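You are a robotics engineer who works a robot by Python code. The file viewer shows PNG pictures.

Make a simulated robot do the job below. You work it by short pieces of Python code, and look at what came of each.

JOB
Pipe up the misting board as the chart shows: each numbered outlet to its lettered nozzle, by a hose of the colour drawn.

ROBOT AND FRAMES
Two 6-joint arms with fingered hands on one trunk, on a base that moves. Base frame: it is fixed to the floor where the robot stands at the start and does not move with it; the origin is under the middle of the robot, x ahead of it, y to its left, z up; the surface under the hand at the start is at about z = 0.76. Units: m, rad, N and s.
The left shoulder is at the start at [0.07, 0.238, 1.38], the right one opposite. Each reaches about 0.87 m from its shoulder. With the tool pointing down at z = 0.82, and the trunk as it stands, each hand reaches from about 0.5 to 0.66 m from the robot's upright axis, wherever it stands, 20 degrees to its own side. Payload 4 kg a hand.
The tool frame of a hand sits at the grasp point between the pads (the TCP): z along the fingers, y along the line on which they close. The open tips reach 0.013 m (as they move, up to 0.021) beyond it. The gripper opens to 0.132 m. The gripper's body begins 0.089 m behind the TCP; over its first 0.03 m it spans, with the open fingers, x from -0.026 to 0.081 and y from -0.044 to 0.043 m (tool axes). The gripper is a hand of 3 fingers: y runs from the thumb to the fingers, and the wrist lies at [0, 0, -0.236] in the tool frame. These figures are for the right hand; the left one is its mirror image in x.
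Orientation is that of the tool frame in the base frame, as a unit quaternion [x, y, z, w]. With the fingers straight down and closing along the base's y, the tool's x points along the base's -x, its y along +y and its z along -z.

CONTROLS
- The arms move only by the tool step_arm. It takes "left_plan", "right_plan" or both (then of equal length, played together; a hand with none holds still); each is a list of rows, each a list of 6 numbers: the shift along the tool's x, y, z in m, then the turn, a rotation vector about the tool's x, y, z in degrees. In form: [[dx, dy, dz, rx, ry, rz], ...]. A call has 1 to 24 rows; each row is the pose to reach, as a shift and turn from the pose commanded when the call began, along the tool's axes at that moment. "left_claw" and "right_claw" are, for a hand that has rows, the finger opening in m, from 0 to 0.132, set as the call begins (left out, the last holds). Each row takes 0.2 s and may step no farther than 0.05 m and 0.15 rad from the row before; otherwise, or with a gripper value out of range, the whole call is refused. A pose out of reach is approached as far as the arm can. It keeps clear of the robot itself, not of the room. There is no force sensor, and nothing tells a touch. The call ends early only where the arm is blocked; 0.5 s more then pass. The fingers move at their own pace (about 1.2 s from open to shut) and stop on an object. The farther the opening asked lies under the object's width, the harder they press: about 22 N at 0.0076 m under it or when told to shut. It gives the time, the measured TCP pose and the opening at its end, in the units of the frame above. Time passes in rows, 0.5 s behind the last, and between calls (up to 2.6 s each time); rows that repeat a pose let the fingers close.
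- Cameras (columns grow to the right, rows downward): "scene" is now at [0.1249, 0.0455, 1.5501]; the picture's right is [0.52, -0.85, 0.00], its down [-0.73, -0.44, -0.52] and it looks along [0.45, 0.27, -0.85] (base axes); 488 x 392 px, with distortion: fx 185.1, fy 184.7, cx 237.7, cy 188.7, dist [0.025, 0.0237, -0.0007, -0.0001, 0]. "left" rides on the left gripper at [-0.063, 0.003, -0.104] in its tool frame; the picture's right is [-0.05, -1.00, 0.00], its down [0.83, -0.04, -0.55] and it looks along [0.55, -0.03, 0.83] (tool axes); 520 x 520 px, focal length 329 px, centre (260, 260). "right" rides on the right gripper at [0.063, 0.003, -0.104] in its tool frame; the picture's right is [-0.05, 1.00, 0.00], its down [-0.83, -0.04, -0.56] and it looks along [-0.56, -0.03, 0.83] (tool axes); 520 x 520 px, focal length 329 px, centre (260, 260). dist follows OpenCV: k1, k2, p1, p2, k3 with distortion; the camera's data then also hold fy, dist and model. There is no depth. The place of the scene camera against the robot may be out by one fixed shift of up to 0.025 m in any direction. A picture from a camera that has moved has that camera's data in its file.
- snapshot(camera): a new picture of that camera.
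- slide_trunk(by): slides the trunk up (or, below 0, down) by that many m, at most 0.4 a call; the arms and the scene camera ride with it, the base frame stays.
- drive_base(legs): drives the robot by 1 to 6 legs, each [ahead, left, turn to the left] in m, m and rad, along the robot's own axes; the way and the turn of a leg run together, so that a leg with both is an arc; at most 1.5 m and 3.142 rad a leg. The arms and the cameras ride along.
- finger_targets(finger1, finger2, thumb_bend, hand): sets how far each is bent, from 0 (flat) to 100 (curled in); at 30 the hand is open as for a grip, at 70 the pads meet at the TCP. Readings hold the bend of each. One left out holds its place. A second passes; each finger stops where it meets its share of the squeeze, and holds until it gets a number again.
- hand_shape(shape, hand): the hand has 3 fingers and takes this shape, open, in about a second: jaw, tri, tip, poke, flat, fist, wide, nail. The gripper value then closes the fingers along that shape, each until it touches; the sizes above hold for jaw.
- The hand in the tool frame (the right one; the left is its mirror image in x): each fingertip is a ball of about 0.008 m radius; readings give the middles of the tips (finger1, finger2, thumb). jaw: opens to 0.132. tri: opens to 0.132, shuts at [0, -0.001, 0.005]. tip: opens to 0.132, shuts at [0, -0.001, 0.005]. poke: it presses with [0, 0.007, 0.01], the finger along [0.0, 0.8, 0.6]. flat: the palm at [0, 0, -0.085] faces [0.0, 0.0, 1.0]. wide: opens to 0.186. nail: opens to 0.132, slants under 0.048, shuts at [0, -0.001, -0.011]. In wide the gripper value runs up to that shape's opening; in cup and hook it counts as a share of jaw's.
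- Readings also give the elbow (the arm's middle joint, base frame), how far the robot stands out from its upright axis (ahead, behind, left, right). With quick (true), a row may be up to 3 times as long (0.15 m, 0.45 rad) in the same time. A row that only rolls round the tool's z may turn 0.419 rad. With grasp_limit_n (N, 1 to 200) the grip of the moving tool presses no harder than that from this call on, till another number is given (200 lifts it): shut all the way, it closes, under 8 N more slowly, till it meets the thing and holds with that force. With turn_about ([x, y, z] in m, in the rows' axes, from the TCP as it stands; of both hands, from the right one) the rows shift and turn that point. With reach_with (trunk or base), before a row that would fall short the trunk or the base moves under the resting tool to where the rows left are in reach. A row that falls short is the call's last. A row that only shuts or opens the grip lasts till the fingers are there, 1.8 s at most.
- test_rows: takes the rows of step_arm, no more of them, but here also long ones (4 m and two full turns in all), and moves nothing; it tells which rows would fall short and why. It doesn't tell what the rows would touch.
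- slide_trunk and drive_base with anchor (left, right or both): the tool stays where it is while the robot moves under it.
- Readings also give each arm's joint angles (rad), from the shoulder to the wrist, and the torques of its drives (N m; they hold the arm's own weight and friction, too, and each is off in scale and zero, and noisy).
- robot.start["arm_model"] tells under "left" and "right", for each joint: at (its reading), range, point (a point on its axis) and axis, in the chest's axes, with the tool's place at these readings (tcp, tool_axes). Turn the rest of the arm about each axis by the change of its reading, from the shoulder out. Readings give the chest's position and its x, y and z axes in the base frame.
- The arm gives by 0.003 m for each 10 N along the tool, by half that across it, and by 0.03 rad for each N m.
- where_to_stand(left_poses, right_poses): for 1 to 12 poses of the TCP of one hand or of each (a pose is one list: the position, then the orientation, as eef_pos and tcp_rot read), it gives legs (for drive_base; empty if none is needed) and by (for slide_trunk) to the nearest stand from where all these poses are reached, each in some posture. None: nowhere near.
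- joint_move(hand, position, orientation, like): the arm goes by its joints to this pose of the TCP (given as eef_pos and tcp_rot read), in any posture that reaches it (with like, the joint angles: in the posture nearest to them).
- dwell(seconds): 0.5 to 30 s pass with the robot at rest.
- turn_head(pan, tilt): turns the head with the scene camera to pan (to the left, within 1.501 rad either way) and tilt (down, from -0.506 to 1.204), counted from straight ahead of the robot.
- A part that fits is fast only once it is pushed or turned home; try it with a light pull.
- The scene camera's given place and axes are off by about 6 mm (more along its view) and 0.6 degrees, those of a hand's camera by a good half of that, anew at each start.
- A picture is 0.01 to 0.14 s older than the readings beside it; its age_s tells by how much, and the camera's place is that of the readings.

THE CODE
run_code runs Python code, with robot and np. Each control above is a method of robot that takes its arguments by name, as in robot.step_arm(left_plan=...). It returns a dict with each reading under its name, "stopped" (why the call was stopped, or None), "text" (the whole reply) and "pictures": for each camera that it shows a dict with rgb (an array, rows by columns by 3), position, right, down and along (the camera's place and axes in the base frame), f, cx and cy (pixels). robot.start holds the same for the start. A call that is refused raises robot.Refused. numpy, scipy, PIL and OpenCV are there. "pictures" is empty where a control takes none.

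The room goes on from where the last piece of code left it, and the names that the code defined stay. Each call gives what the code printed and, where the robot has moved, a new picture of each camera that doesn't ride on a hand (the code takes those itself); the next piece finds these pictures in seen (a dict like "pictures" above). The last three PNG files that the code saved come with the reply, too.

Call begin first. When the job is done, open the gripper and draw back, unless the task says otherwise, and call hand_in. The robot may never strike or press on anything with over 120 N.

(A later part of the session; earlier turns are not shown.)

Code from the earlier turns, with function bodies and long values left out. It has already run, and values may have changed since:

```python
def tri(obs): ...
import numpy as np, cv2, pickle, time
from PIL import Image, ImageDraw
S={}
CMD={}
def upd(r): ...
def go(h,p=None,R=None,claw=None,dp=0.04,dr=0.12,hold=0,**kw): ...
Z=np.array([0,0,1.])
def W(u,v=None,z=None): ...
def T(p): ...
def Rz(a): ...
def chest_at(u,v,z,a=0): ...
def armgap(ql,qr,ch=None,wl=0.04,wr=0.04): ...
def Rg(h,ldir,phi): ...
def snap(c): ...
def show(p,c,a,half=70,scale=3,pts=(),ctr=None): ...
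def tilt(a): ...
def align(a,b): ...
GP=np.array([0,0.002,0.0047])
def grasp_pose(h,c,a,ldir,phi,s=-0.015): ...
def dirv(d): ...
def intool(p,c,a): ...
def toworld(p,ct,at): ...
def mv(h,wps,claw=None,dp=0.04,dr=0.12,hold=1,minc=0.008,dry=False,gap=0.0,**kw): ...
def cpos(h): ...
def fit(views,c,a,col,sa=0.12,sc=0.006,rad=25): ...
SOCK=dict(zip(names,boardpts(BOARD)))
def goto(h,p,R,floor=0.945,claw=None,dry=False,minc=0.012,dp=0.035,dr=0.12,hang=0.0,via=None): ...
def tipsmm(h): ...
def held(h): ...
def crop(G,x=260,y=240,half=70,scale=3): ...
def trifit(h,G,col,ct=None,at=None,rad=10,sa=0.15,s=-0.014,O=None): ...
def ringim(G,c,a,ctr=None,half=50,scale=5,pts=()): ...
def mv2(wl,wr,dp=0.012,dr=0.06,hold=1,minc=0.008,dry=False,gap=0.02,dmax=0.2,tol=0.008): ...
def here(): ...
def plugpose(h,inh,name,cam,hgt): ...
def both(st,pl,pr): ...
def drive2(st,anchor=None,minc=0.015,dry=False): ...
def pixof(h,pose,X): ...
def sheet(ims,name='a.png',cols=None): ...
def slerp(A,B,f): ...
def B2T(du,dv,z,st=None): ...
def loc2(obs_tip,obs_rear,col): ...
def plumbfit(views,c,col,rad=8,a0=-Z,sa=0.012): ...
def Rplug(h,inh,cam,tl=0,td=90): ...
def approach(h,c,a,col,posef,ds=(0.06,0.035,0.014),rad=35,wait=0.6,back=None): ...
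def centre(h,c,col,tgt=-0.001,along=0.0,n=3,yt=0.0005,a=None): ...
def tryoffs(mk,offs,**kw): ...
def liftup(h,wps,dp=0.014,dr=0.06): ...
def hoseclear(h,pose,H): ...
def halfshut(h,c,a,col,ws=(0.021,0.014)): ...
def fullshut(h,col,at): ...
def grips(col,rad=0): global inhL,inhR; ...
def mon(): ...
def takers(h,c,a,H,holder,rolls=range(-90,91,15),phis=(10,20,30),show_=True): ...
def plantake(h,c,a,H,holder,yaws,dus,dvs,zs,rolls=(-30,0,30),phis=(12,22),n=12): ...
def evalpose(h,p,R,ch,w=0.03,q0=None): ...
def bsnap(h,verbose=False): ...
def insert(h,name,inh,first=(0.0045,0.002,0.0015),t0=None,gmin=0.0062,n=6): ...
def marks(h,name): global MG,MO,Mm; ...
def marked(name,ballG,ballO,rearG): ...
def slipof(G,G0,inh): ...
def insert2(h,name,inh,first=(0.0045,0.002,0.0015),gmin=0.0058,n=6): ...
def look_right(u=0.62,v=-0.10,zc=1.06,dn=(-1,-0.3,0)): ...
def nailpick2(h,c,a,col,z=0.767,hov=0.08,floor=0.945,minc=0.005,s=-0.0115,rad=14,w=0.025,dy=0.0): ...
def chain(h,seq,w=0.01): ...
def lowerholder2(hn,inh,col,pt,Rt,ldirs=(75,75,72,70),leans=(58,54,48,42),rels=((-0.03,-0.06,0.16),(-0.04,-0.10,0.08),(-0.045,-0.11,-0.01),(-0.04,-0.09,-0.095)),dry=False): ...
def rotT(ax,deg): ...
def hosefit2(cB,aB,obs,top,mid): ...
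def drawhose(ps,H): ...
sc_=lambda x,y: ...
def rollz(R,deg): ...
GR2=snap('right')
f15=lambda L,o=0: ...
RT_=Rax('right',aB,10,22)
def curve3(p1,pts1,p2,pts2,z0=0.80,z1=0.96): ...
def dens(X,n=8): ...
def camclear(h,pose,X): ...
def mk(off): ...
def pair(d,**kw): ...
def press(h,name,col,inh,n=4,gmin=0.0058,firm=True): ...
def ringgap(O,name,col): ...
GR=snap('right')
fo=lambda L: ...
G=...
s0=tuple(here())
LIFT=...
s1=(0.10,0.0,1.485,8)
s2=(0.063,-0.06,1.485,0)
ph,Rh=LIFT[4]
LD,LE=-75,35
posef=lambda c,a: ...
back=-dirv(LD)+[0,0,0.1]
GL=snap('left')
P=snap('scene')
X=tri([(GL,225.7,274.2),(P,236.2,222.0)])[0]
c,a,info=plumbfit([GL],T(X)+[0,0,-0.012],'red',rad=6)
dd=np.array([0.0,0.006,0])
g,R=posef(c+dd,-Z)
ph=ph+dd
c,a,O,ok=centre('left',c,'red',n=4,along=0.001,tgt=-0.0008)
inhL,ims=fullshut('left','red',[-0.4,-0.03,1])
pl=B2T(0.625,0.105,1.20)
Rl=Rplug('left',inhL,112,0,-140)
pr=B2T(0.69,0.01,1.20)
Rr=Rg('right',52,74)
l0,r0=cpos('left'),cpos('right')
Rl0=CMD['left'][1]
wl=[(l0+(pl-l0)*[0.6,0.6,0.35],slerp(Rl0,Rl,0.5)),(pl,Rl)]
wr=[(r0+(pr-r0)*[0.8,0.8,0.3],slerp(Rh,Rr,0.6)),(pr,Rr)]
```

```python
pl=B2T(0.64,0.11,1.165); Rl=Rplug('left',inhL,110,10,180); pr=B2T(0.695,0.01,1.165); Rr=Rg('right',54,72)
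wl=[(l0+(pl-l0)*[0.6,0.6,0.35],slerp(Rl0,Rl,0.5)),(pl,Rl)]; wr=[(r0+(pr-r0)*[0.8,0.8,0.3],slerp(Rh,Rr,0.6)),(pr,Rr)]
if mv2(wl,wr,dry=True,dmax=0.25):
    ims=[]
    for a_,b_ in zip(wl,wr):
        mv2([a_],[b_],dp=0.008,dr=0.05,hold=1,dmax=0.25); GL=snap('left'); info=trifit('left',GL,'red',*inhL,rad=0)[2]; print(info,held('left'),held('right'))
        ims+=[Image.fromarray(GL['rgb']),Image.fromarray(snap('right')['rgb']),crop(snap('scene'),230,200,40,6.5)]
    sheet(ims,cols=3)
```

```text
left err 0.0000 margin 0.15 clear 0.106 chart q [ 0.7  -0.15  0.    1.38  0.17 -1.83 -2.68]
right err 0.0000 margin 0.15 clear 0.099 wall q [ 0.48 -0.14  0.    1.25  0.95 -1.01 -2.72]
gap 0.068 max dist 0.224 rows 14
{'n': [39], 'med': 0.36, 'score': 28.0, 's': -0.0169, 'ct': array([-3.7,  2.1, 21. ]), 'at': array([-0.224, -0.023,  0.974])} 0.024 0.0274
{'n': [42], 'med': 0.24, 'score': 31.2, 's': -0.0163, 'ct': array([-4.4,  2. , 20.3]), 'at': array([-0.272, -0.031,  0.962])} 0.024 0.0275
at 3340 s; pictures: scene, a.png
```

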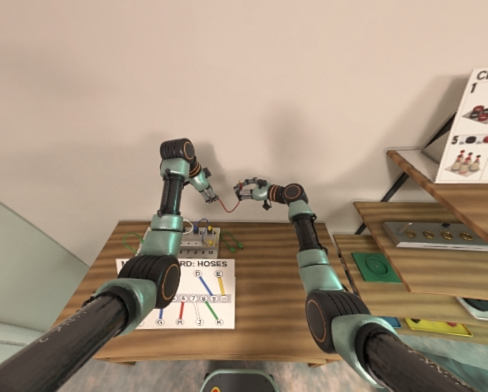

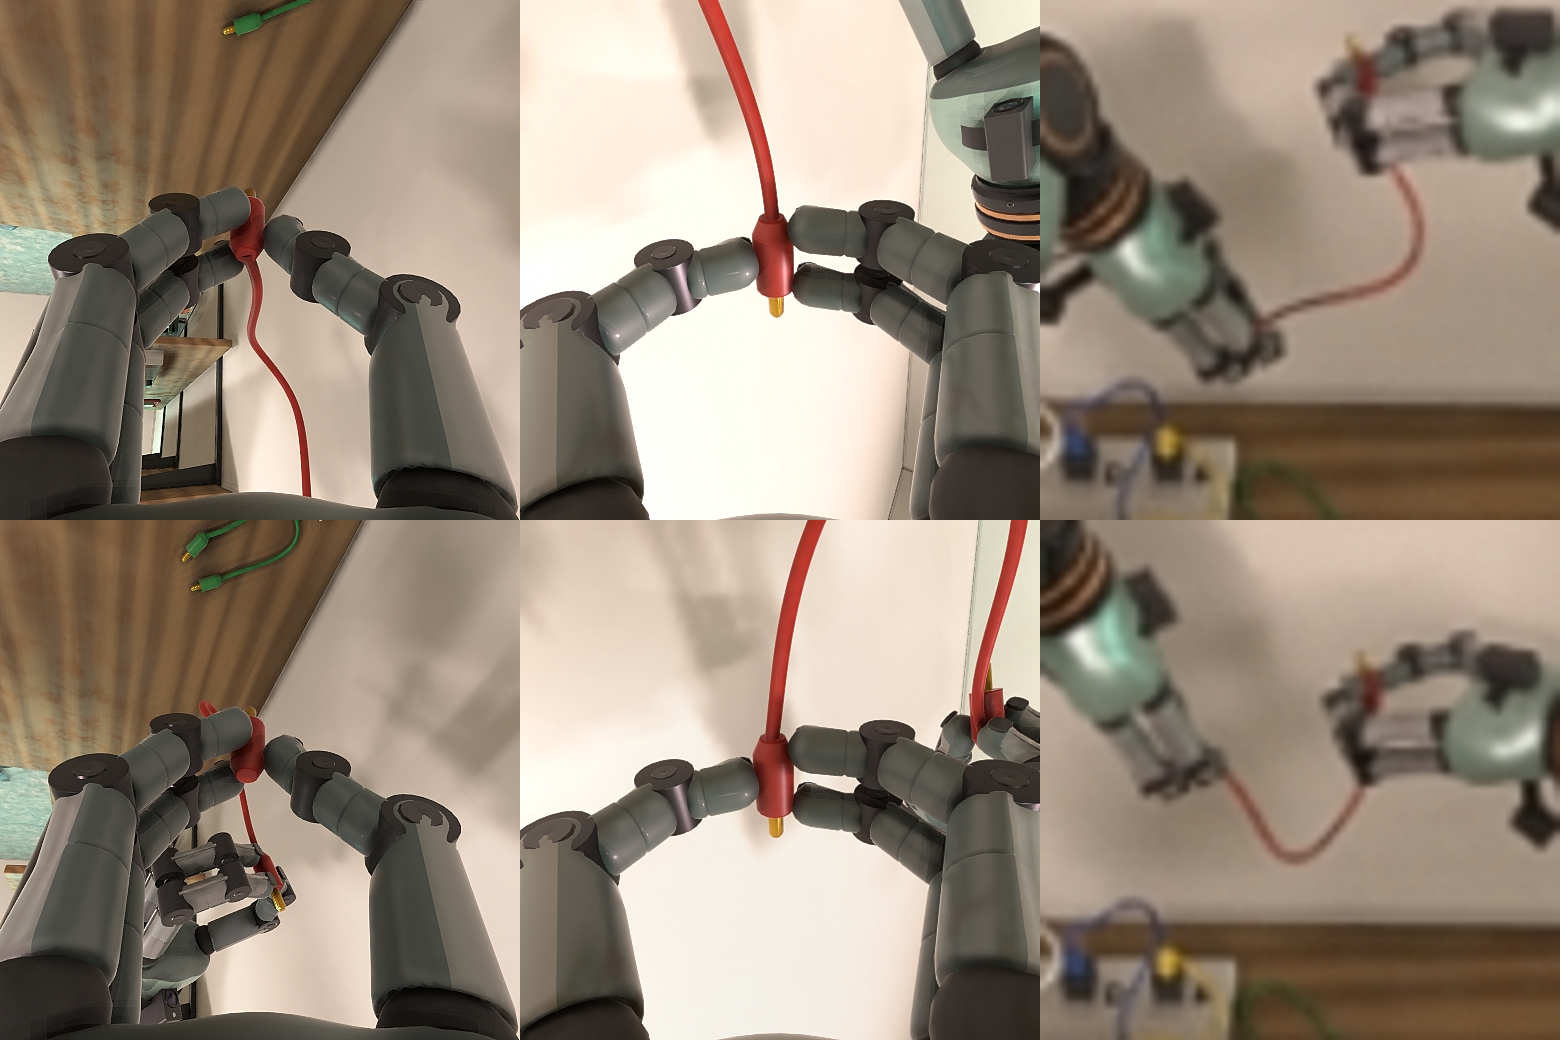

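```python
go('right',claw=0.055,hold=3,grasp_limit_n=20); G0=snap('right'); print(tipsmm('left'))
RT_=Rg('right',66,58); mv('right',[(cpos('right')+[-0.02,-0.05,0.0],None),(pl+[-0.05,-0.17,-0.17],RT_)],dp=0.015,dr=0.06,hold=0)
upd(robot.hand_shape(shape='jaw',hand='right')); go('right',claw=0.05,hold=2); upd(robot.dwell(seconds=2.5))
GL=snap('left'); GR=snap('right'); P=snap('scene'); print(trifit('left',GL,'red',*inhL)[2],tipsmm('left')); sheet([Image.fromarray(G0['rgb']),Image.fromarray(GL['rgb']),Image.fromarray(GR['rgb']),crop(P,225,212,40,6.5)],cols=2)
```

```text
[[-11.5, 10.0, 5.3], [12.1, 12.4, 4.5], [-0.3, -11.6, 4.2]]
right err 0.0041 margin 0.00 clear 0.090 wall armgap 0.057 q [ 0.3   0.02  0.    1.15  1.03 -1.16 -3.  ]
Traceback (most recent call last):
  File "code645", line 2, in <module>
    RT_=Rg('right',66,58); mv('right',[(cpos('right')+[-0.02,-0.05,0.0],None),(pl+[-0.05,-0.17,-0.17],RT_)],dp=0.015,dr=0.06,hold=0)
                           ~~^^^^^^^^^^^^^^^^^^^^^^^^^^^^^^^^^^^^^^^^^^^^^^^^^^^^^^^^^^^^^^^^^^^^^^^^^^^^^^^^^^^^^^^^^^^^^^^^^^^^^^^
Stop: plan refused
at 3343 s; pictures: scene
```

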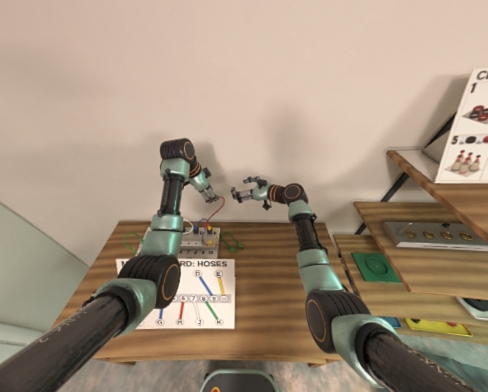

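```python
RT_=Rg('right',58,50); mv('right',[(cpos('right')+[-0.02,-0.05,0.0],None),(pl+[-0.04,-0.15,-0.14],RT_)],dp=0.015,dr=0.06,hold=0)
upd(robot.hand_shape(shape='jaw',hand='right')); go('right',claw=0.05,hold=2); upd(robot.dwell(seconds=2.5))
GL=snap('left'); GR=snap('right'); P=snap('scene'); print(trifit('left',GL,'red',*inhL)[2],tipsmm('left')); sheet([Image.fromarray(G0['rgb']),Image.fromarray(GL['rgb']),Image.fromarray(GR['rgb']),crop(P,225,212,40,6.5)],cols=2)
```

```text
{'n': [39], 'med': 0.33, 'score': 29.1, 's': -0.0164, 'ct': array([-4.3,  2.1, 20.4]), 'at': array([-0.264, -0.029,  0.964])} [[-11.5, 10.0, 5.3], [12.1, 12.4, 4.5], [-0.3, -11.6, 4.2]]
at 3356 s; pictures: scene, a.png
```

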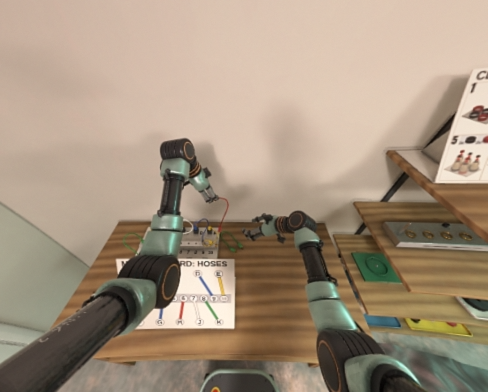

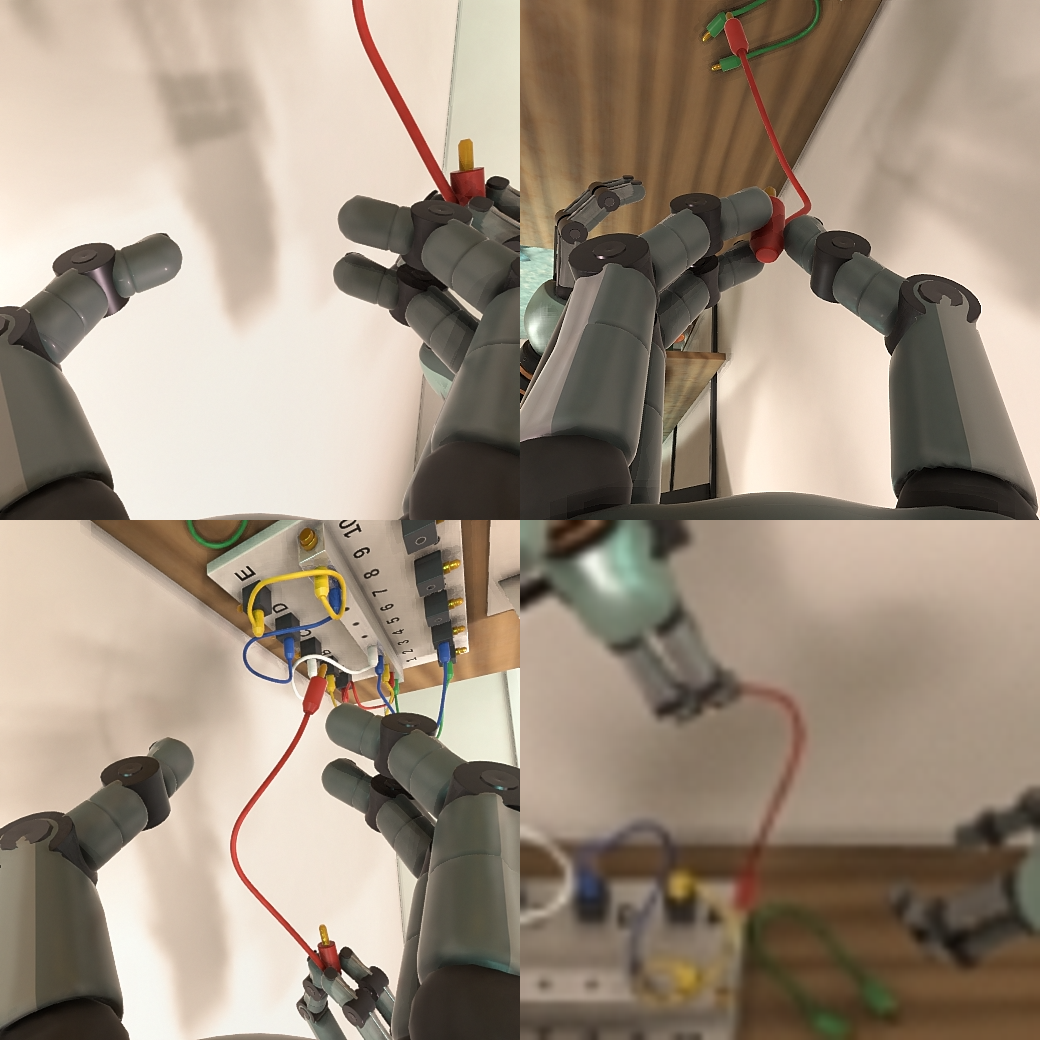

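```python
inhL=intool(GL,*trifit('left',GL,'red',*inhL,rad=0)[:2]); cA,aA=toworld(GL,*inhL); top=cA-0.028*aA
cB,aB,i=loc2([(GL,208,12),(GR,324,149)],[(GL,223,53),(GR,309,194)],'red'); print(cB,cB-pl,aB,tilt(aB),i['score'])
HB=hosefit2(cB,aB,[(GL,[(228,70),(243,110),(262,160),(280,188),(287,205),(275,217)]),(GR,[(300,210),(280,240),(250,282),(234,320),(238,355),(270,397),(305,430)]),(P,[(222,219),(226,210),(228,204),(225,199),(220,198)])],top,[pl+[0.03,-0.03,-0.12],pl+[0.06,-0.05,-0.07],pl+[0.03,-0.03,-0.02]])
print((HB[::3]-pl).round(3)); sheet(drawhose([GL,GR],HB)+[show(GL,cB,aB,50,5),show(GR,cB,aB,50,5)],cols=2)
def Rtk(h,a,ld,le): return align(-Z,W(a))@Rg(h,ld,le)
for ld in (50,60,70,80):
    print(ld,[(le,round(float(hoseclear('right',(cB-0.014*aB-T(Rtk('right',aB,ld,le)@GP),Rtk('right',aB,ld,le)),HB))*1000)) for le in (18,25,32)])
```

```text
[0.6916 0.0396 0.9383] [-0.0076 -0.0099 -0.2267] [-0.3025  0.2171 -0.9281] (np.float64(21.9), np.float64(144.0)) 80.1
hose res [0.2 0.6 1.3 2.1 3.  4.  0.3 0.1 0.1 0.3 1.2 1.9 0.2 0.3 0.6 3.2 4.5 4. ] len 0.25729317252771045
[[ 0.001 -0.016 -0.201]
 [ 0.01  -0.023 -0.181]
 [ 0.021 -0.032 -0.161]
 [ 0.034 -0.042 -0.142]
 [ 0.044 -0.05  -0.123]
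 [ 0.051 -0.054 -0.104]
 [ 0.052 -0.054 -0.086]
 [ 0.049 -0.05  -0.067]
 [ 0.04  -0.041 -0.049]
 [ 0.027 -0.029 -0.032]
 [ 0.013 -0.016 -0.016]
 [ 0.001 -0.005 -0.001]]
50 [(18, -1), (25, 9), (32, 8)]
60 [(18, -3), (25, 6), (32, 8)]
70 [(18, -3), (25, 3), (32, 8)]
80 [(18, -3), (25, 0), (32, 8)]
at 3356 s; pictures: a.png
```

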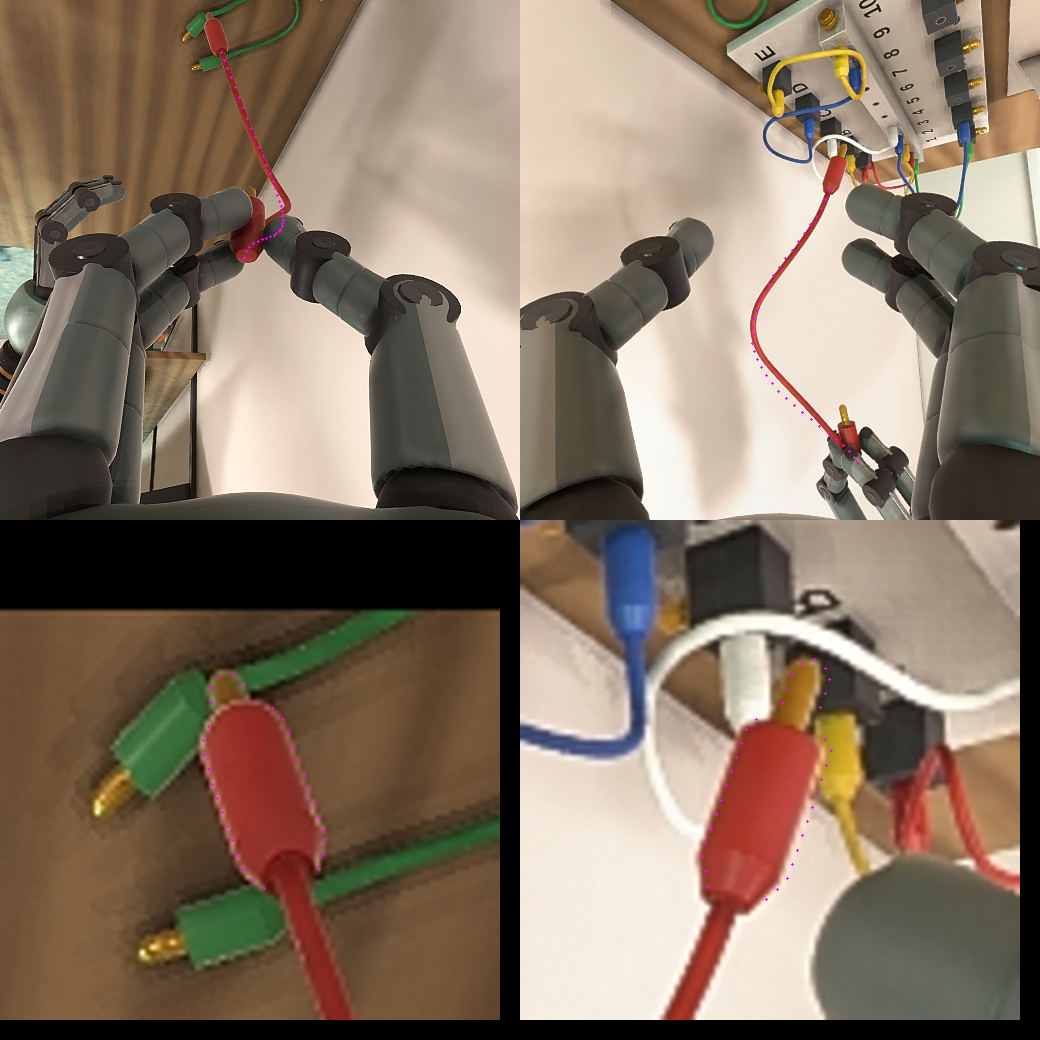

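```python
ch=chest_at(*here()[:3],np.radians(here()[3])); rel_=cB-pl; out=[]
for du in (0.67,0.70,0.725):
  for z in (1.22,1.28):
    for dv in (0.06,0.035,0.01,-0.01):
      p2=B2T(du,dv,z); H=[]
      for ld,le in ((-72,32),(-72,42),(-72,52)):
        r=evalpose('left',p2,Rg('left',ld,le),ch,0.01); H.append(None if r is None else round(float(r[1]),2))
      Tk=[]
      for ld,le in ((50,30),(62,32),(72,34)):
        R=Rtk('right',aB,ld,le); r=evalpose('right',p2+rel_-0.014*aB-T(R@GP),R,ch,0.03); Tk.append(None if r is None else round(float(r[1]),2))
      if max([x or -1 for x in H])>0.1 and max([x or -1 for x in Tk])>0.08: print((du,dv,z),H,Tk)
```

```text
(0.67, 0.035, 1.28) [0.16, 0.24, 0.33] [0.1, None, None]
(0.67, 0.01, 1.28) [0.18, 0.23, 0.28] [0.24, None, None]
(0.67, -0.01, 1.28) [0.14, 0.19, 0.23] [0.28, None, None]
at 3356 s; pictures: none, as the robot has not moved
```

```python
pl=B2T(0.668,0.01,1.28); Rl=Rg('left',-70,31); cc=pl+rel_
RT_=Rtk('right',aB,50,30); g=cc-0.014*aB-T(RT_@GP); cam=T(RT_[:,0]); back=cam*0.6-T(RT_[:,2])*0.8
mv('right',[(g+0.10*back,RT_)],dp=0.015,dr=0.08,hold=0,claw=0.04)
mv('left',[(cpos('left')+[0.005,-0.01,0.07],None),(pl,Rl)],dp=0.004,dr=0.03,hold=2); upd(robot.dwell(seconds=3.0))
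GL=snap('left'); GR=snap('right'); print(trifit('left',GL,'red',*inhL,rad=0)[2]); c,a,info=fit([GR],cc,aB,'red',rad=50,sa=0.25,sc=0.02); print(c-pl,tilt(a),info['score'])
mv('right',[(cpos('right')+[0.02,0.0,0.025],None)],dp=0.015,hold=3); upd(robot.dwell(seconds=0.8)); GR2=snap('right')
cB,aB,info=fit([GR,GR2],c,a,'red',rad=20,sa=0.3,sc=0.02); print(cB,cB-pl,aB,tilt(aB),info['score'])
sheet([Image.fromarray(GL['rgb']),Image.fromarray(GR['rgb']),Image.fromarray(GR2['rgb']),show(GR,cB,aB,52,5),show(GR2,cB,aB,52,5),crop(snap('scene'),240,200,40,6.5)],cols=3)
```

```text
left err 0.0000 margin 0.04 clear 0.106 wall armgap 0.125 q [ 0.98 -0.24  0.    1.17  0.34 -1.85 -2.47]
Traceback (most recent call last):
  File "code649", line 4, in <module>
    mv('left',[(cpos('left')+[0.005,-0.01,0.07],None),(pl,Rl)],dp=0.004,dr=0.03,hold=2); upd(robot.dwell(seconds=3.0))
    ~~^^^^^^^^^^^^^^^^^^^^^^^^^^^^^^^^^^^^^^^^^^^^^^^^^^^^^^^^^^^^^^^^^^^^^^^^^^^^^^^^^
Stop: plan refused
at 3357 s; pictures: scene
```

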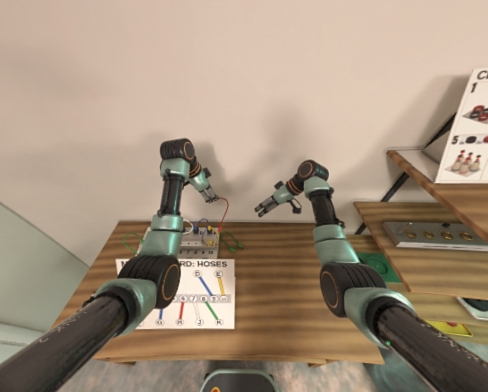

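```python
mv('left',[(cpos('left')+[0.02,-0.03,0.06],slerp(CMD['left'][1],Rl,0.6)),(pl,Rl)],dp=0.004,dr=0.03,hold=2); upd(robot.dwell(seconds=3.0))
GL=snap('left'); GR=snap('right'); print(trifit('left',GL,'red',*inhL,rad=0)[2]); c,a,info=fit([GR],cc,aB,'red',rad=50,sa=0.25,sc=0.02); print(c-pl,tilt(a),info['score'])
mv('right',[(cpos('right')+[0.015,0.0,0.025],None)],dp=0.015,hold=3); upd(robot.dwell(seconds=0.8)); GR2=snap('right')
cB,aB,info=fit([GR,GR2],c,a,'red',rad=20,sa=0.3,sc=0.02); print(cB,cB-pl,aB,tilt(aB),info['score'])
sheet([Image.fromarray(GL['rgb']),Image.fromarray(GR['rgb']),Image.fromarray(GR2['rgb']),show(GR,cB,aB,52,5),show(GR2,cB,aB,52,5),crop(snap('scene'),240,200,40,6.5)],cols=3)
```

```text
{'n': [40], 'med': 0.23, 'score': 33.1, 's': -0.0168, 'ct': array([-4.3,  2.2, 20.8]), 'at': array([-0.256, -0.014,  0.967])}
[ 0.0013 -0.0139 -0.2199] (np.float64(22.0), np.float64(153.0)) 54.7
[ 0.7253 -0.069   1.0616] [-0.0019 -0.0185 -0.2184] [-0.3289  0.176  -0.9278] (np.float64(21.9), np.float64(152.0)) 103.2
at 3373 s; pictures: scene, a.png
```

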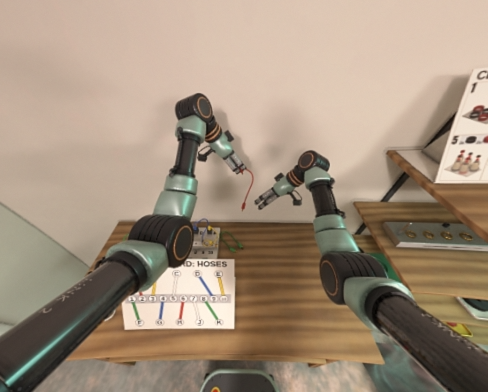

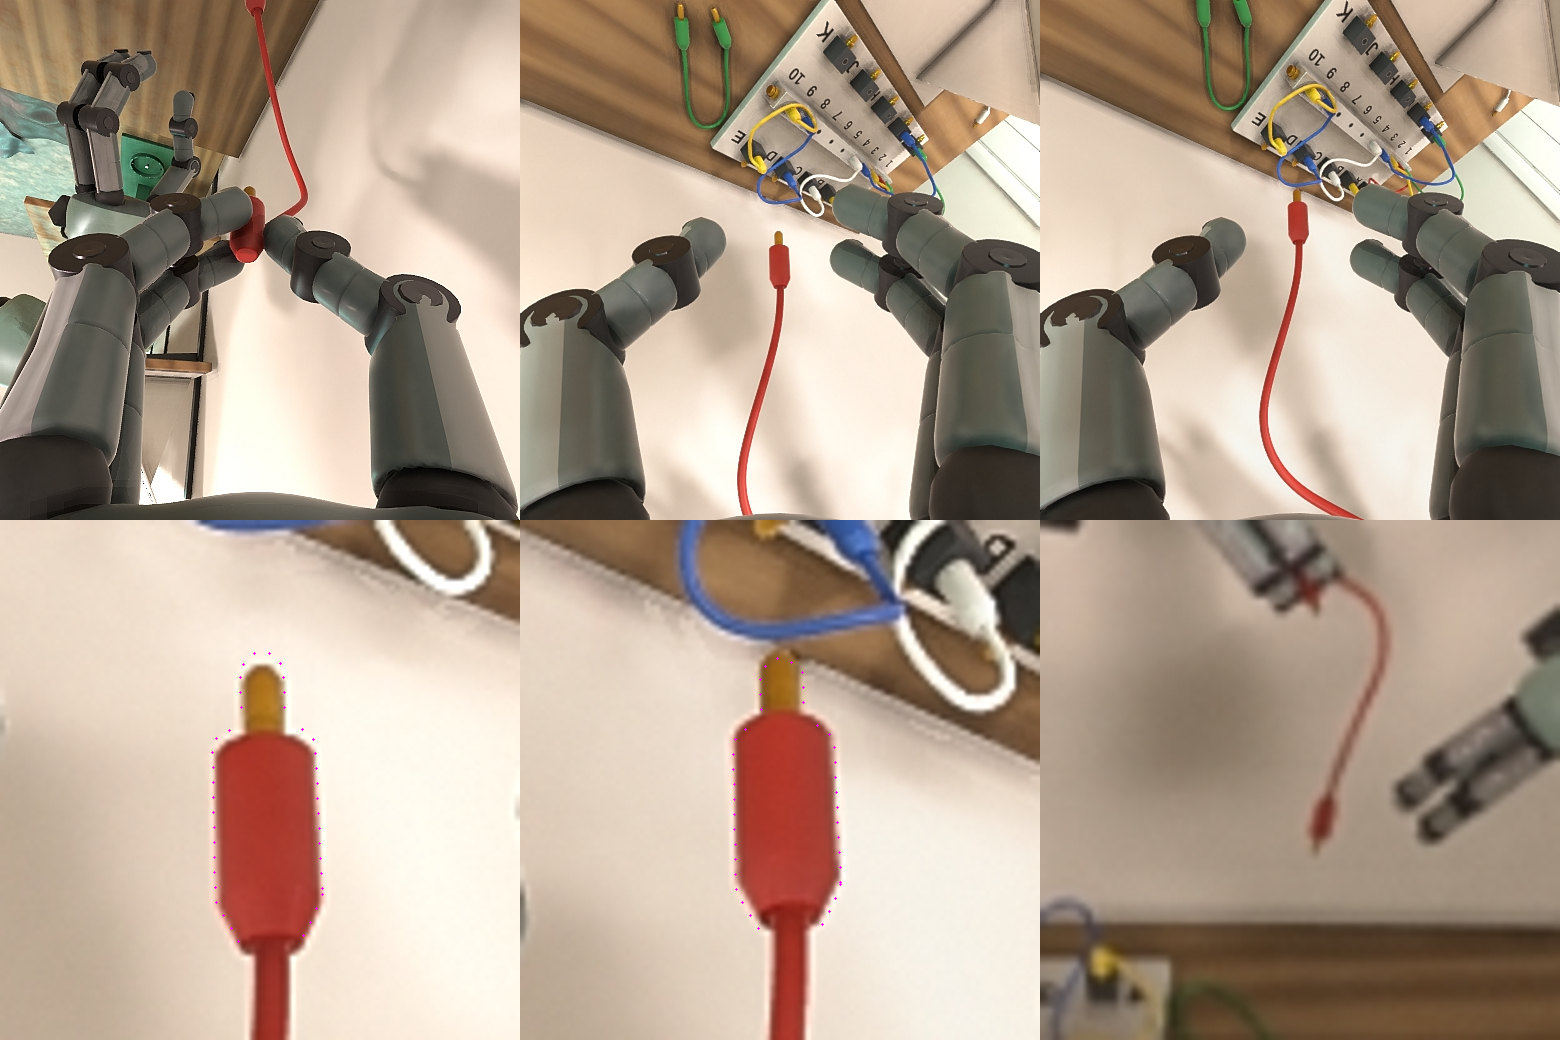

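```python
upd(robot.dwell(seconds=3.0)); RT_=Rtk('right',aB,50,29); posef=lambda c,a:(c-0.014*a-T(RT_@GP),RT_); cam=T(RT_[:,0]); back=cam*0.6-T(RT_[:,2])*0.8; PLUMB=False
both(tuple(np.round(here(),3).tolist()),(pl,Rl),posef(cB,aB))
c,a,views,ims=approach('right',cB,aB,'red',posef,back=back,ds=(0.055,0.03,0.012),rad=25)
c,a,O,ok=centre('right',c,'red',n=4,along=0.0,tgt=-0.0003,a=a); ims+=[show(O,c,a,65,3)]
if ok: ims+=halfshut('right',c,a,'red')
sheet(ims+[Image.fromarray(O['rgb']).resize((390,390))],cols=4)
```

```text
(0.059, -0.06, 1.484, 0.0) True L ([1.0, -0.23, 0.0, 1.12, 0.35, -1.83, -2.47], 0.17, 0.106, 'wall') R None gap None d 0.204
d 0.055 [ 0.7257 -0.0673  1.0607] [-0.34  0.15 -0.93] 63.3 in tool [-33.7  -0.   46.5] [ 0.51 -0.01  0.86]
d 0.03 [ 0.724  -0.0702  1.0618] [-0.31  0.19 -0.93] 69.8 in tool [-14.9  -0.2  19.5] [ 0.46 -0.01  0.89]
d 0.012 [ 0.7252 -0.0701  1.0607] [-0.37  0.11 -0.92] 79.8 in tool [-8.4 -0.2 12. ] [ 0.55 -0.01  0.84]
[ 0.7256 -0.0693  1.0601] off [-9.  -0.2 13. ] across -14.7 along 5.9 [ 0.55 -0.01  0.83] 78.1
[ 0.7248 -0.0688  1.059 ] off [ 0.5  1.8 -0.8] across 0.9 along -0.4 [ 0.55 -0.02  0.84] 85.3
0.021 [[12.4, 17.6, 4.6], [-12.3, 17.7, 4.8], [0.3, -19.6, 4.6]] across 1.1 along -0.4 y 1.8 [ 0.54 -0.01  0.84] 66.2
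0.014 [[11.7, 15.0, 4.9], [-11.2, 14.2, 5.3], [-1.0, -15.6, 4.1]] across -0.2 along -0.6 y 0.7 [ 0.56 -0.02  0.83] 62.5
at 3387 s; pictures: scene, a.png
```

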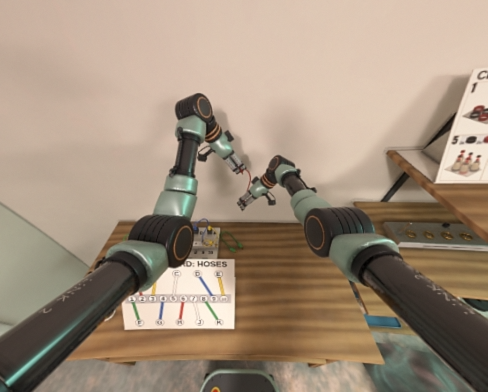

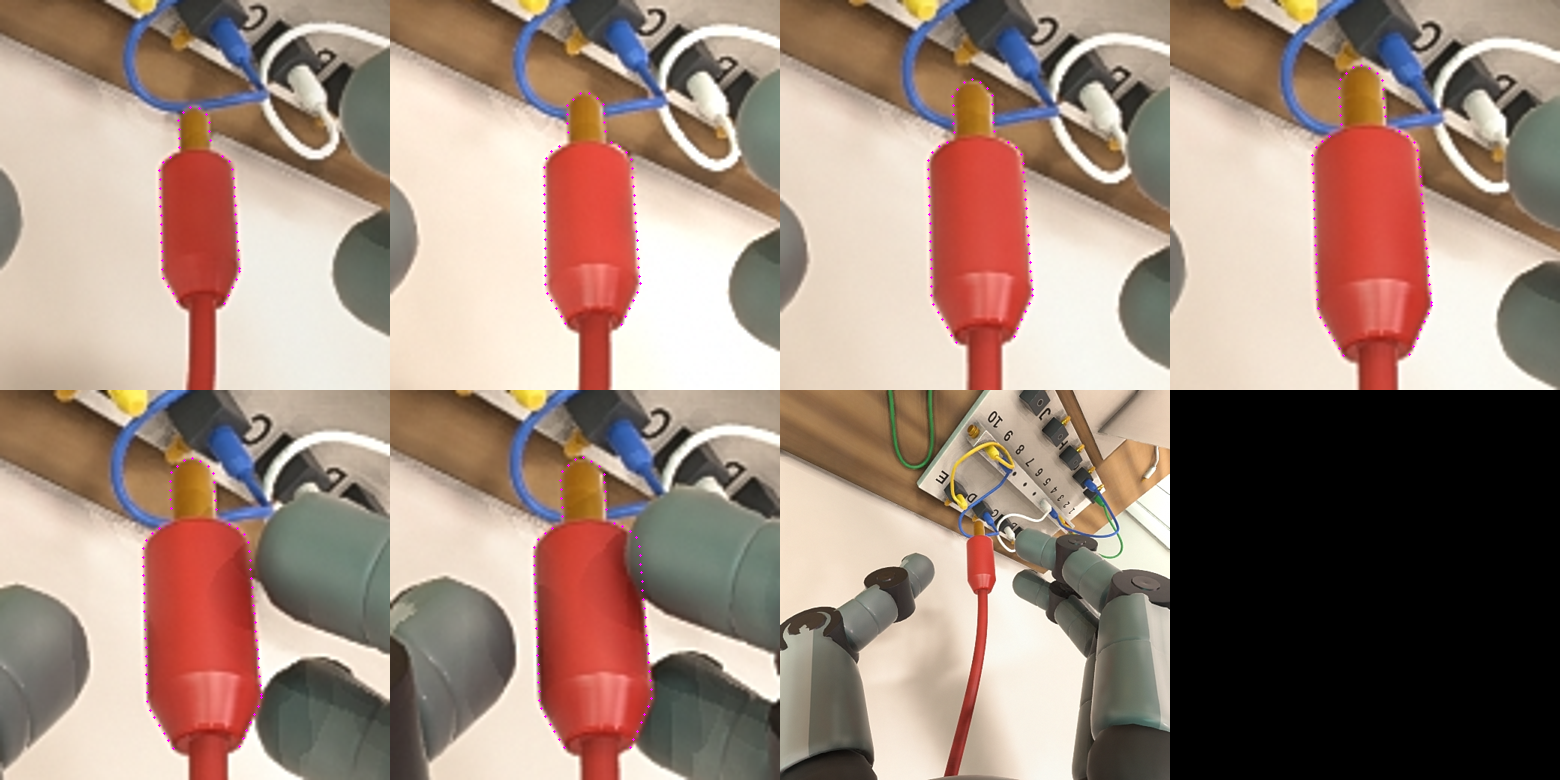

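```python
inhR,ims=fullshut('right','red',[0.45,-0.05,1]); sheet(ims); GL=snap('left'); c_,a_,info=trifit('left',GL,'red',*inhL,rad=0); inhL=intool(GL,c_,a_); print(info,cpos('left'),cpos('right'),S['right_joint angles'])
for cam in (110,122,135):
  P0=plugpose('left',inhL,'H',cam,-0.01); print(cam,'wrist',(P0[0]-0.236*T(P0[1][:,2])).round(3))
  for st in ((0.145,0.12,1.475,0),(0.12,0.12,1.475,0),(0.145,0.09,1.485,0),(0.17,0.12,1.485,0)):
    both(st,P0,(np.array([0.665,0.162,0.895]),Rg('right',88,52)@Rz(45)))
```

```text
0.0105 [[12.4, 12.4, 5.1], [-12.3, 10.6, 5.1], [-0.6, -12.7, 3.9]] 0.0081
0.0055 [[11.8, 12.3, 4.7], [-12.0, 8.1, 3.7], [0.0, -10.2, 2.1]] 0.0083
{'n': [46], 'med': 0.3, 'score': 33.0, 's': -0.0126, 'ct': array([ 4.8,  1.7, 16.2]), 'at': array([ 0.383, -0.139,  0.913])}
{'n': [39], 'med': 0.24, 'score': 30.1, 's': -0.0168, 'ct': array([-4.2,  2.3, 20.8]), 'at': array([-0.255, -0.008,  0.967])} [ 0.7272 -0.0505  1.28  ] [ 0.7315 -0.0748  1.0763] [1.04, -0.155, 0.0, 0.396, 0.485, -1.365, -2.299]
110 wrist [0.6   0.321 1.058]
(0.145, 0.12, 1.475, 0) True L ([0.19, -0.07, 0.0, 1.12, 0.18, -1.24, -2.84], 0.17, 0.014, 'chart') R ([0.54, -0.16, 0.0, 0.52, 0.87, -1.13, -2.67], 0.16, 0.041, 'chart') gap 0.086 d 0.129
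(0.12, 0.12, 1.475, 0) True L ([0.28, -0.07, 0.0, 1.0, 0.19, -1.2, -2.84], 0.16, 0.016, 'chart') R None gap None d 0.129
(0.145, 0.09, 1.485, 0) True L ([0.2, -0.01, 0.0, 1.08, 0.25, -1.21, -2.87], 0.13, 0.016, 'chart') R None gap None d 0.129
(0.17, 0.12, 1.485, 0) True L ([0.11, -0.08, 0.0, 1.18, 0.18, -1.22, -2.84], 0.16, 0.015, 'chart') R ([0.42, -0.16, 0.0, 0.68, 0.84, -1.16, -2.64], 0.12, 0.037, 'chart') gap 0.086 d 0.129
122 wrist [0.588 0.316 1.058]
(0.145, 0.12, 1.475, 0) True L ([0.15, -0.09, 0.0, 1.18, 0.15, -1.2, -2.62], 0.17, 0.012, 'chart') R ([0.54, -0.16, 0.0, 0.52, 0.87, -1.13, -2.67], 0.16, 0.041, 'chart') gap 0.08 d 0.13
(0.12, 0.12, 1.475, 0) True L ([0.24, -0.08, 0.0, 1.06, 0.16, -1.17, -2.62], 0.18, 0.014, 'chart') R None gap None d 0.13
(0.145, 0.09, 1.485, 0) True L ([0.16, -0.02, 0.0, 1.13, 0.22, -1.17, -2.65], 0.24, 0.014, 'chart') R None gap None d 0.13
(0.17, 0.12, 1.485, 0) True L ([0.07, -0.09, 0.0, 1.23, 0.15, -1.18, -2.63], 0.17, 0.013, 'chart') R ([0.42, -0.16, 0.0, 0.68, 0.84, -1.16, -2.64], 0.12, 0.037, 'chart') gap 0.08 d 0.13
135 wrist [0.576 0.308 1.058]
(0.145, 0.12, 1.475, 0) True L ([0.11, -0.11, 0.0, 1.22, 0.09, -1.15, -2.38], 0.15, 0.008, 'chart') R ([0.54, -0.16, 0.0, 0.52, 0.87, -1.13, -2.67], 0.16, 0.041, 'chart') gap 0.071 d 0.13
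(0.12, 0.12, 1.475, 0) True L ([0.2, -0.1, 0.0, 1.11, 0.1, -1.13, -2.38], 0.16, 0.009, 'chart') R None gap None d 0.13
(0.145, 0.09, 1.485, 0) True L ([0.12, -0.04, 0.0, 1.18, 0.17, -1.13, -2.41], 0.22, 0.009, 'chart') R None gap None d 0.13
(0.17, 0.12, 1.485, 0) True L ([0.04, -0.11, 0.0, 1.27, 0.09, -1.13, -2.39], 0.15, 0.008, 'chart') R ([0.42, -0.16, 0.0, 0.68, 0.84, -1.16, -2.64], 0.12, 0.037, 'chart') gap 0.071 d 0.13
at 3390 s; pictures: scene, a.png
```

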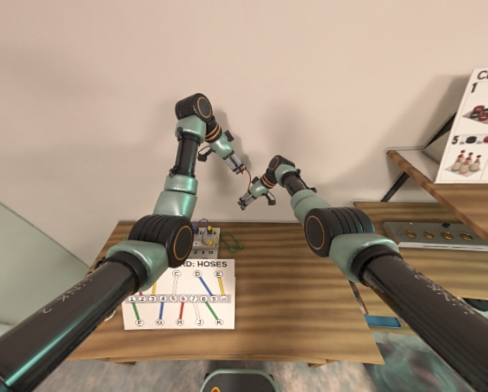

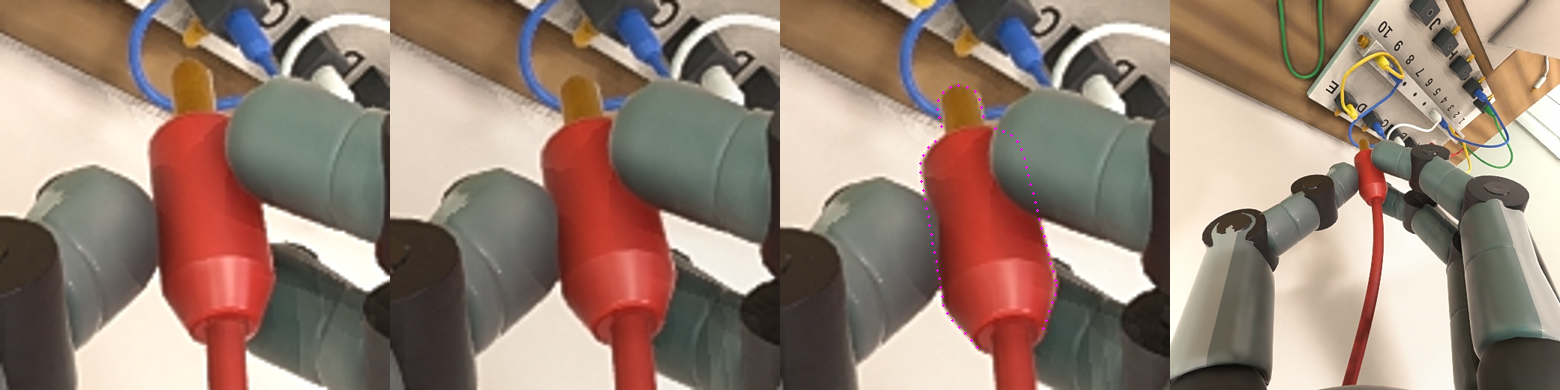

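```python
def needlen(rear,d,X,r=0.03,s0=0.02):
    p=rear+s0*d; w=X-p; x=w@d; y=np.linalg.norm(w-x*d); D=np.hypot(x,y-r)
    if D<r: return 9
    t=np.sqrt(D*D-r*r); phi=(np.arctan2(y-r,x)+np.arctan2(r,t))%(2*np.pi); return s0+r*phi+t
def waitsearch(name,P0,sts,inh,offs,zs,lds,les,rolls,n=12):
    out=[]; hinge=SOCK[name]+[0,0,0.034]
    for st in sts:
      ch=chest_at(*st[:3],np.radians(st[3])); rl=evalpose('left',*P0,ch,0.01)
      if rl is None or rl[1]<0.12: print(st,'left fails'); continue
      for o in offs:
        for z in zs:
          p=np.r_[SOCK[name][:2]+o,z]
          for ld in lds:
            for le in les:
              for ro in rolls:
                R=Rg('right',ld,le)@Rz(ro); px,dist=pixof('right',(p,R),SOCK[name]+[0,0,0.012])
                if not(40<px[0]<480 and 30<px[1] and (px[1]<155 or (px[0]<225 and px[1]<185))): continue
                a=T(R@inh[1]); L=needlen(p+T(R@inh[0])-0.028*a,-a,hinge)
                if L>0.25: continue
                r=evalpose('right',p,R,ch,0.01)
                if r is None or r[1]<0.115 or r[2]<0.015 or r[0][6]>1: continue
                g=armgap(rl[0],r[0],ch,0.03,0.01)
                if g>0.025: out.append((round(float(L),3),st,p.round(3).tolist(),(ld,le,ro),round(float(r[1]),2),round(float(r[2]),3),round(float(g),3),px.tolist(),dist))
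    out.sort(key=lambda x:x[0]); print(len(out))
    for x in out[:n]: print(x)
    return out
CAM_=118; PLg=plugpose('left',inhL,'H',CAM_,0.0)
o=waitsearch('H',PLg,[(0.15,0.135,1.48,0),(0.15,0.15,1.48,0)],inhR,[(0.0,-0.10),(0.025,-0.10),(0.05,-0.09),(0.025,-0.12),(0.05,-0.115),(0.0,-0.08),(0.03,-0.08)],(0.885,0.905,0.925),(75,88,100),(35,45,55),(15,45,75))
```

```text
(0.15, 0.15, 1.48, 0) left fails
15
(0.23, (0.15, 0.135, 1.48, 0), [0.667, 0.172, 0.885], (100, 35, 75), 0.12, 0.092, 0.07, [336.0, 115.0], 0.225)
(0.231, (0.15, 0.135, 1.48, 0), [0.667, 0.172, 0.885], (88, 45, 45), 0.12, 0.048, 0.07, [336.0, 106.0], 0.223)
(0.233, (0.15, 0.135, 1.48, 0), [0.647, 0.182, 0.885], (88, 55, 45), 0.15, 0.022, 0.052, [284.0, 105.0], 0.211)
(0.235, (0.15, 0.135, 1.48, 0), [0.642, 0.162, 0.885], (100, 45, 75), 0.15, 0.058, 0.065, [298.0, 148.0], 0.235)
(0.237, (0.15, 0.135, 1.48, 0), [0.617, 0.182, 0.905], (100, 55, 75), 0.13, 0.034, 0.042, [216.0, 166.0], 0.233)
(0.241, (0.15, 0.135, 1.48, 0), [0.642, 0.142, 0.885], (88, 45, 45), 0.12, 0.028, 0.084, [325.0, 151.0], 0.25)
(0.241, (0.15, 0.135, 1.48, 0), [0.667, 0.147, 0.885], (100, 35, 75), 0.14, 0.084, 0.089, [359.0, 125.0], 0.244)
(0.241, (0.15, 0.135, 1.48, 0), [0.617, 0.182, 0.905], (100, 55, 45), 0.13, 0.034, 0.044, [214.0, 142.0], 0.229)
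(0.242, (0.15, 0.135, 1.48, 0), [0.642, 0.162, 0.885], (88, 55, 45), 0.16, 0.015, 0.066, [291.0, 119.0], 0.23)
(0.243, (0.15, 0.135, 1.48, 0), [0.667, 0.172, 0.885], (88, 45, 75), 0.12, 0.048, 0.07, [304.0, 69.0], 0.217)
(0.243, (0.15, 0.135, 1.48, 0), [0.647, 0.182, 0.885], (88, 55, 75), 0.15, 0.022, 0.052, [254.0, 99.0], 0.211)
(0.244, (0.15, 0.135, 1.48, 0), [0.667, 0.147, 0.885], (88, 45, 45), 0.15, 0.045, 0.09, [350.0, 120.0], 0.244)
at 3390 s; pictures: none, as the robot has not moved
```

```python
ST=(0.15,0.133,1.48,0); PRw=(np.array([0.668,0.164,0.893]),Rg('right',88,45)@Rz(45)); both(ST,PLg,PRw)
sh=np.array([here()[0]-ST[0],here()[1]-ST[1],here()[2]-ST[2]]); pl0,pr0=cpos('left'),cpos('right'); Rl0,Rr0=CMD['left'][1],CMD['right'][1]
def mk(off):
    l=PLg[0]+sh+off; r=PRw[0]+sh+off; fs=[((0.3,0.55,0.3),0.2),((0.7,0.9,0.65),0.55),((1,1,1),1)]
    return [(pl0+(l-pl0)*np.array(f),slerp(Rl0,PLg[1],t)) for f,t in fs],[(pr0+(r-pr0)*np.array([t,t*0.6+0.4*(t==1),t]),slerp(Rr0,PRw[1],t)) for f,t in fs]
wl,wr=tryoffs(mk,[(0.12,-0.01,0.21),(0.13,0.0,0.22),(0.14,-0.01,0.21),(0.11,0.0,0.19)],dmax=0.21); print(wl[-1][0],wr[-1][0]); ims=[]
for a_,b_ in zip(wl,wr):
    mv2([a_],[b_],dp=0.009,dr=0.05,hold=1,dmax=0.21); ims+=grips('red',rad=3)+[crop(snap('scene'),228,200,40,6.5)]
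sheet([i.resize((400,400)) for i in ims],cols=3)
```

```text
(0.15, 0.133, 1.48, 0) True L ([0.14, -0.11, 0.0, 1.2, 0.13, -1.23, -2.68], 0.15, 0.021, 'chart') R ([0.48, -0.18, 0.0, 0.67, 0.69, -1.16, -2.54], 0.12, 0.05, 'chart') gap 0.078 d 0.123
left err 0.0000 margin 0.13 clear 0.093 chart q [ 0.5  -0.15  0.    1.37  0.09 -1.74 -2.57]
right err 0.0000 margin 0.21 clear 0.106 wall q [ 0.77 -0.17  0.    0.87  0.66 -1.53 -2.2 ]
gap 0.058 max dist 0.197 rows 23
[0.6476 0.0604 1.0539] [ 0.6972 -0.0395  1.1067]
left 25.0 [-3.6  2.3 21.6] [-0.212 -0.001  0.977] -0.0175 [ 10.   12.4 -11.6]
right 39.6 [ 4.9  1.5 16.4] [ 0.382 -0.118  0.917] -0.0129 [ 12.3  11.  -11.5]
left 22.9 [-3.3  2.3 21.8] [-0.19   0.004  0.982] -0.0176 [ 10.   12.4 -11.6]
right 42.0 [ 5.3  0.8 16.3] [ 0.413 -0.171  0.895] -0.0131 [ 12.3  11.  -11.2]
left 30.2 [-3.8  2.2 21.1] [-0.228 -0.005  0.974] -0.0171 [ 10.   12.4 -11.6]
right 44.3 [ 5.   0.6 16.4] [ 0.388 -0.19   0.902] -0.0131 [ 12.3  11.  -11.2]
at 3399 s; pictures: scene, a.png
```

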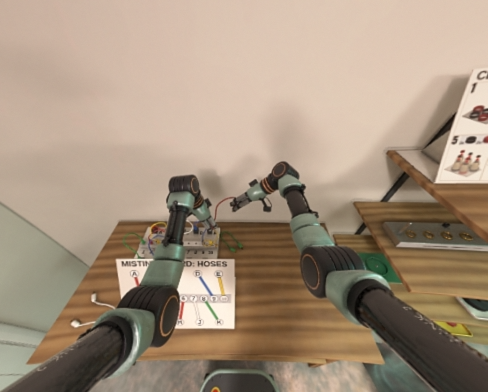

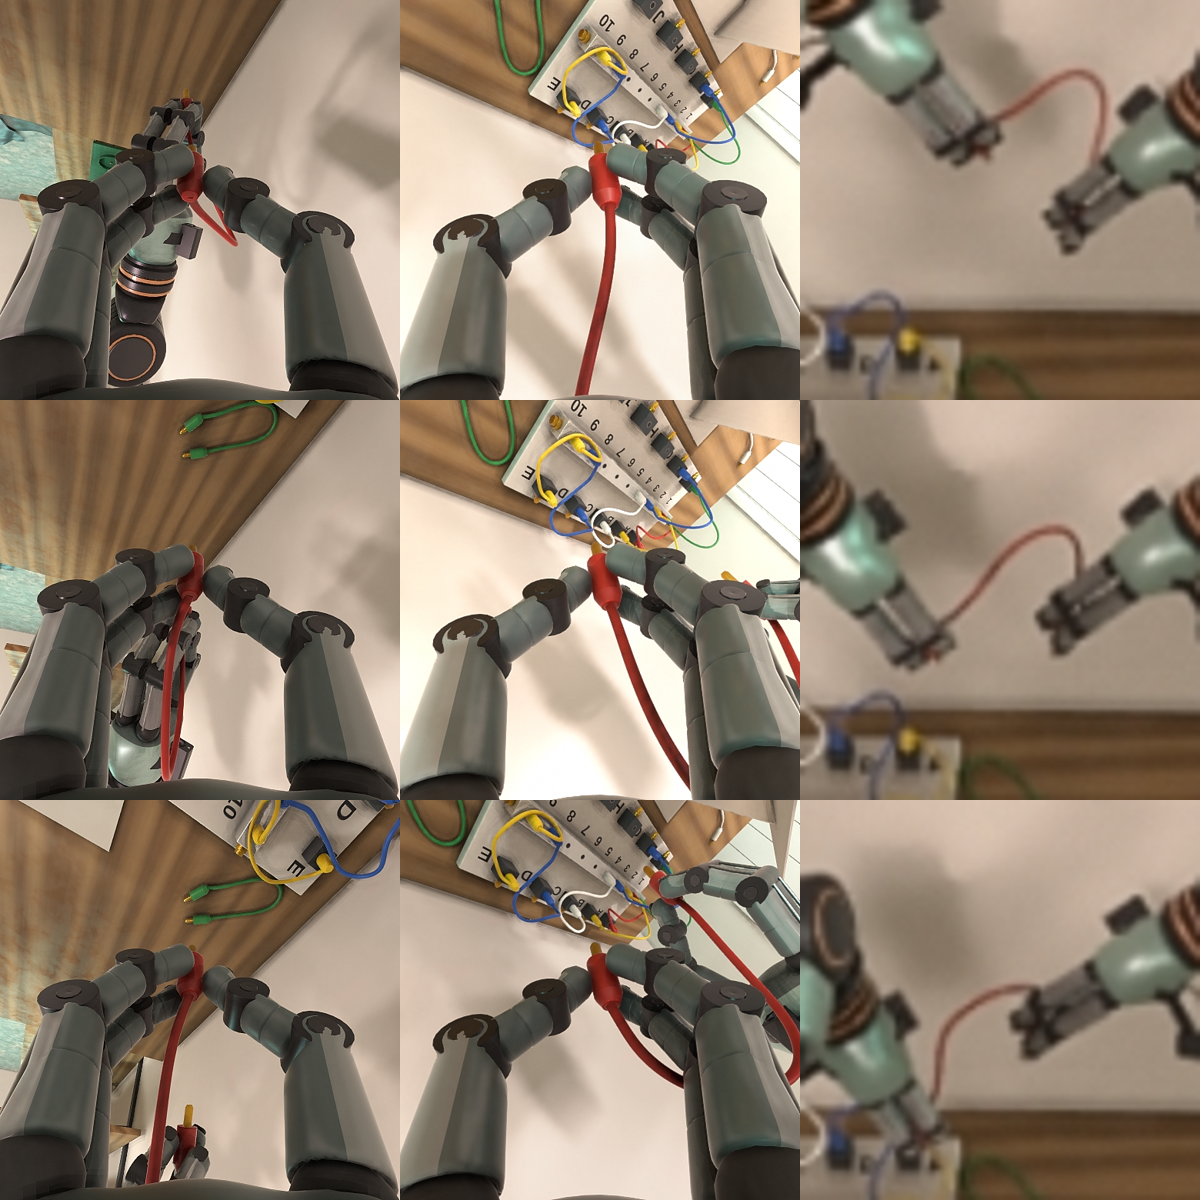

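```python
drive2((0.07,0.125,1.485,0)); print(cpos('left'),cpos('right'))
PLg=plugpose('left',inhL,'H',CAM_,0.0)
pair(np.array([0.035,-0.012,0.16]),dp=0.012,dr=0.04,hold=0); drive2((0.105,0.12,1.485,0),anchor='both')
pair(np.array([0.018,-0.012,0.09]),dp=0.012,dr=0.04,hold=0); drive2((0.135,0.12,1.48,0),anchor='both')
pair(np.array([0.008,-0.010,0.04]),dp=0.010,dr=0.04,hold=2)
TARGET='H'; G=bsnap('left'); O=bsnap('right'); c,a,info=trifit('left',G,'red',*inhL,rad=0,O=O); print(info,a,G['holes'],O['holes'])
sheet([Image.fromarray(G['rgb']),Image.fromarray(O['rgb']),ringim(O,c,a,half=36,scale=7),ringim(G,c,a,half=52,scale=5)],cols=2); print(trifit('right',O,'red',*inhR)[2])
```

```text
at [0.072 0.129 1.484 0.458]
[0.6591 0.2476 1.0545] [0.7072 0.1488 1.1071]
at [0.102 0.121 1.483 0.401]
order turn fails reach right [ 0.49 -0.2   0.    0.94  0.62 -1.37 -2.34] 0.055
order move fails reach right [ 0.46 -0.19  0.    0.99  0.62 -1.38 -2.33] 0.055
Traceback (most recent call last):
  File "code655", line 4, in <module>
    pair(np.array([0.018,-0.012,0.09]),dp=0.012,dr=0.04,hold=0); drive2((0.135,0.12,1.48,0),anchor='both')
                                                                 ~~~~~~^^^^^^^^^^^^^^^^^^^^^^^^^^^^^^^^^^^
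Stop: drive refused
at 3406 s; pictures: scene
```

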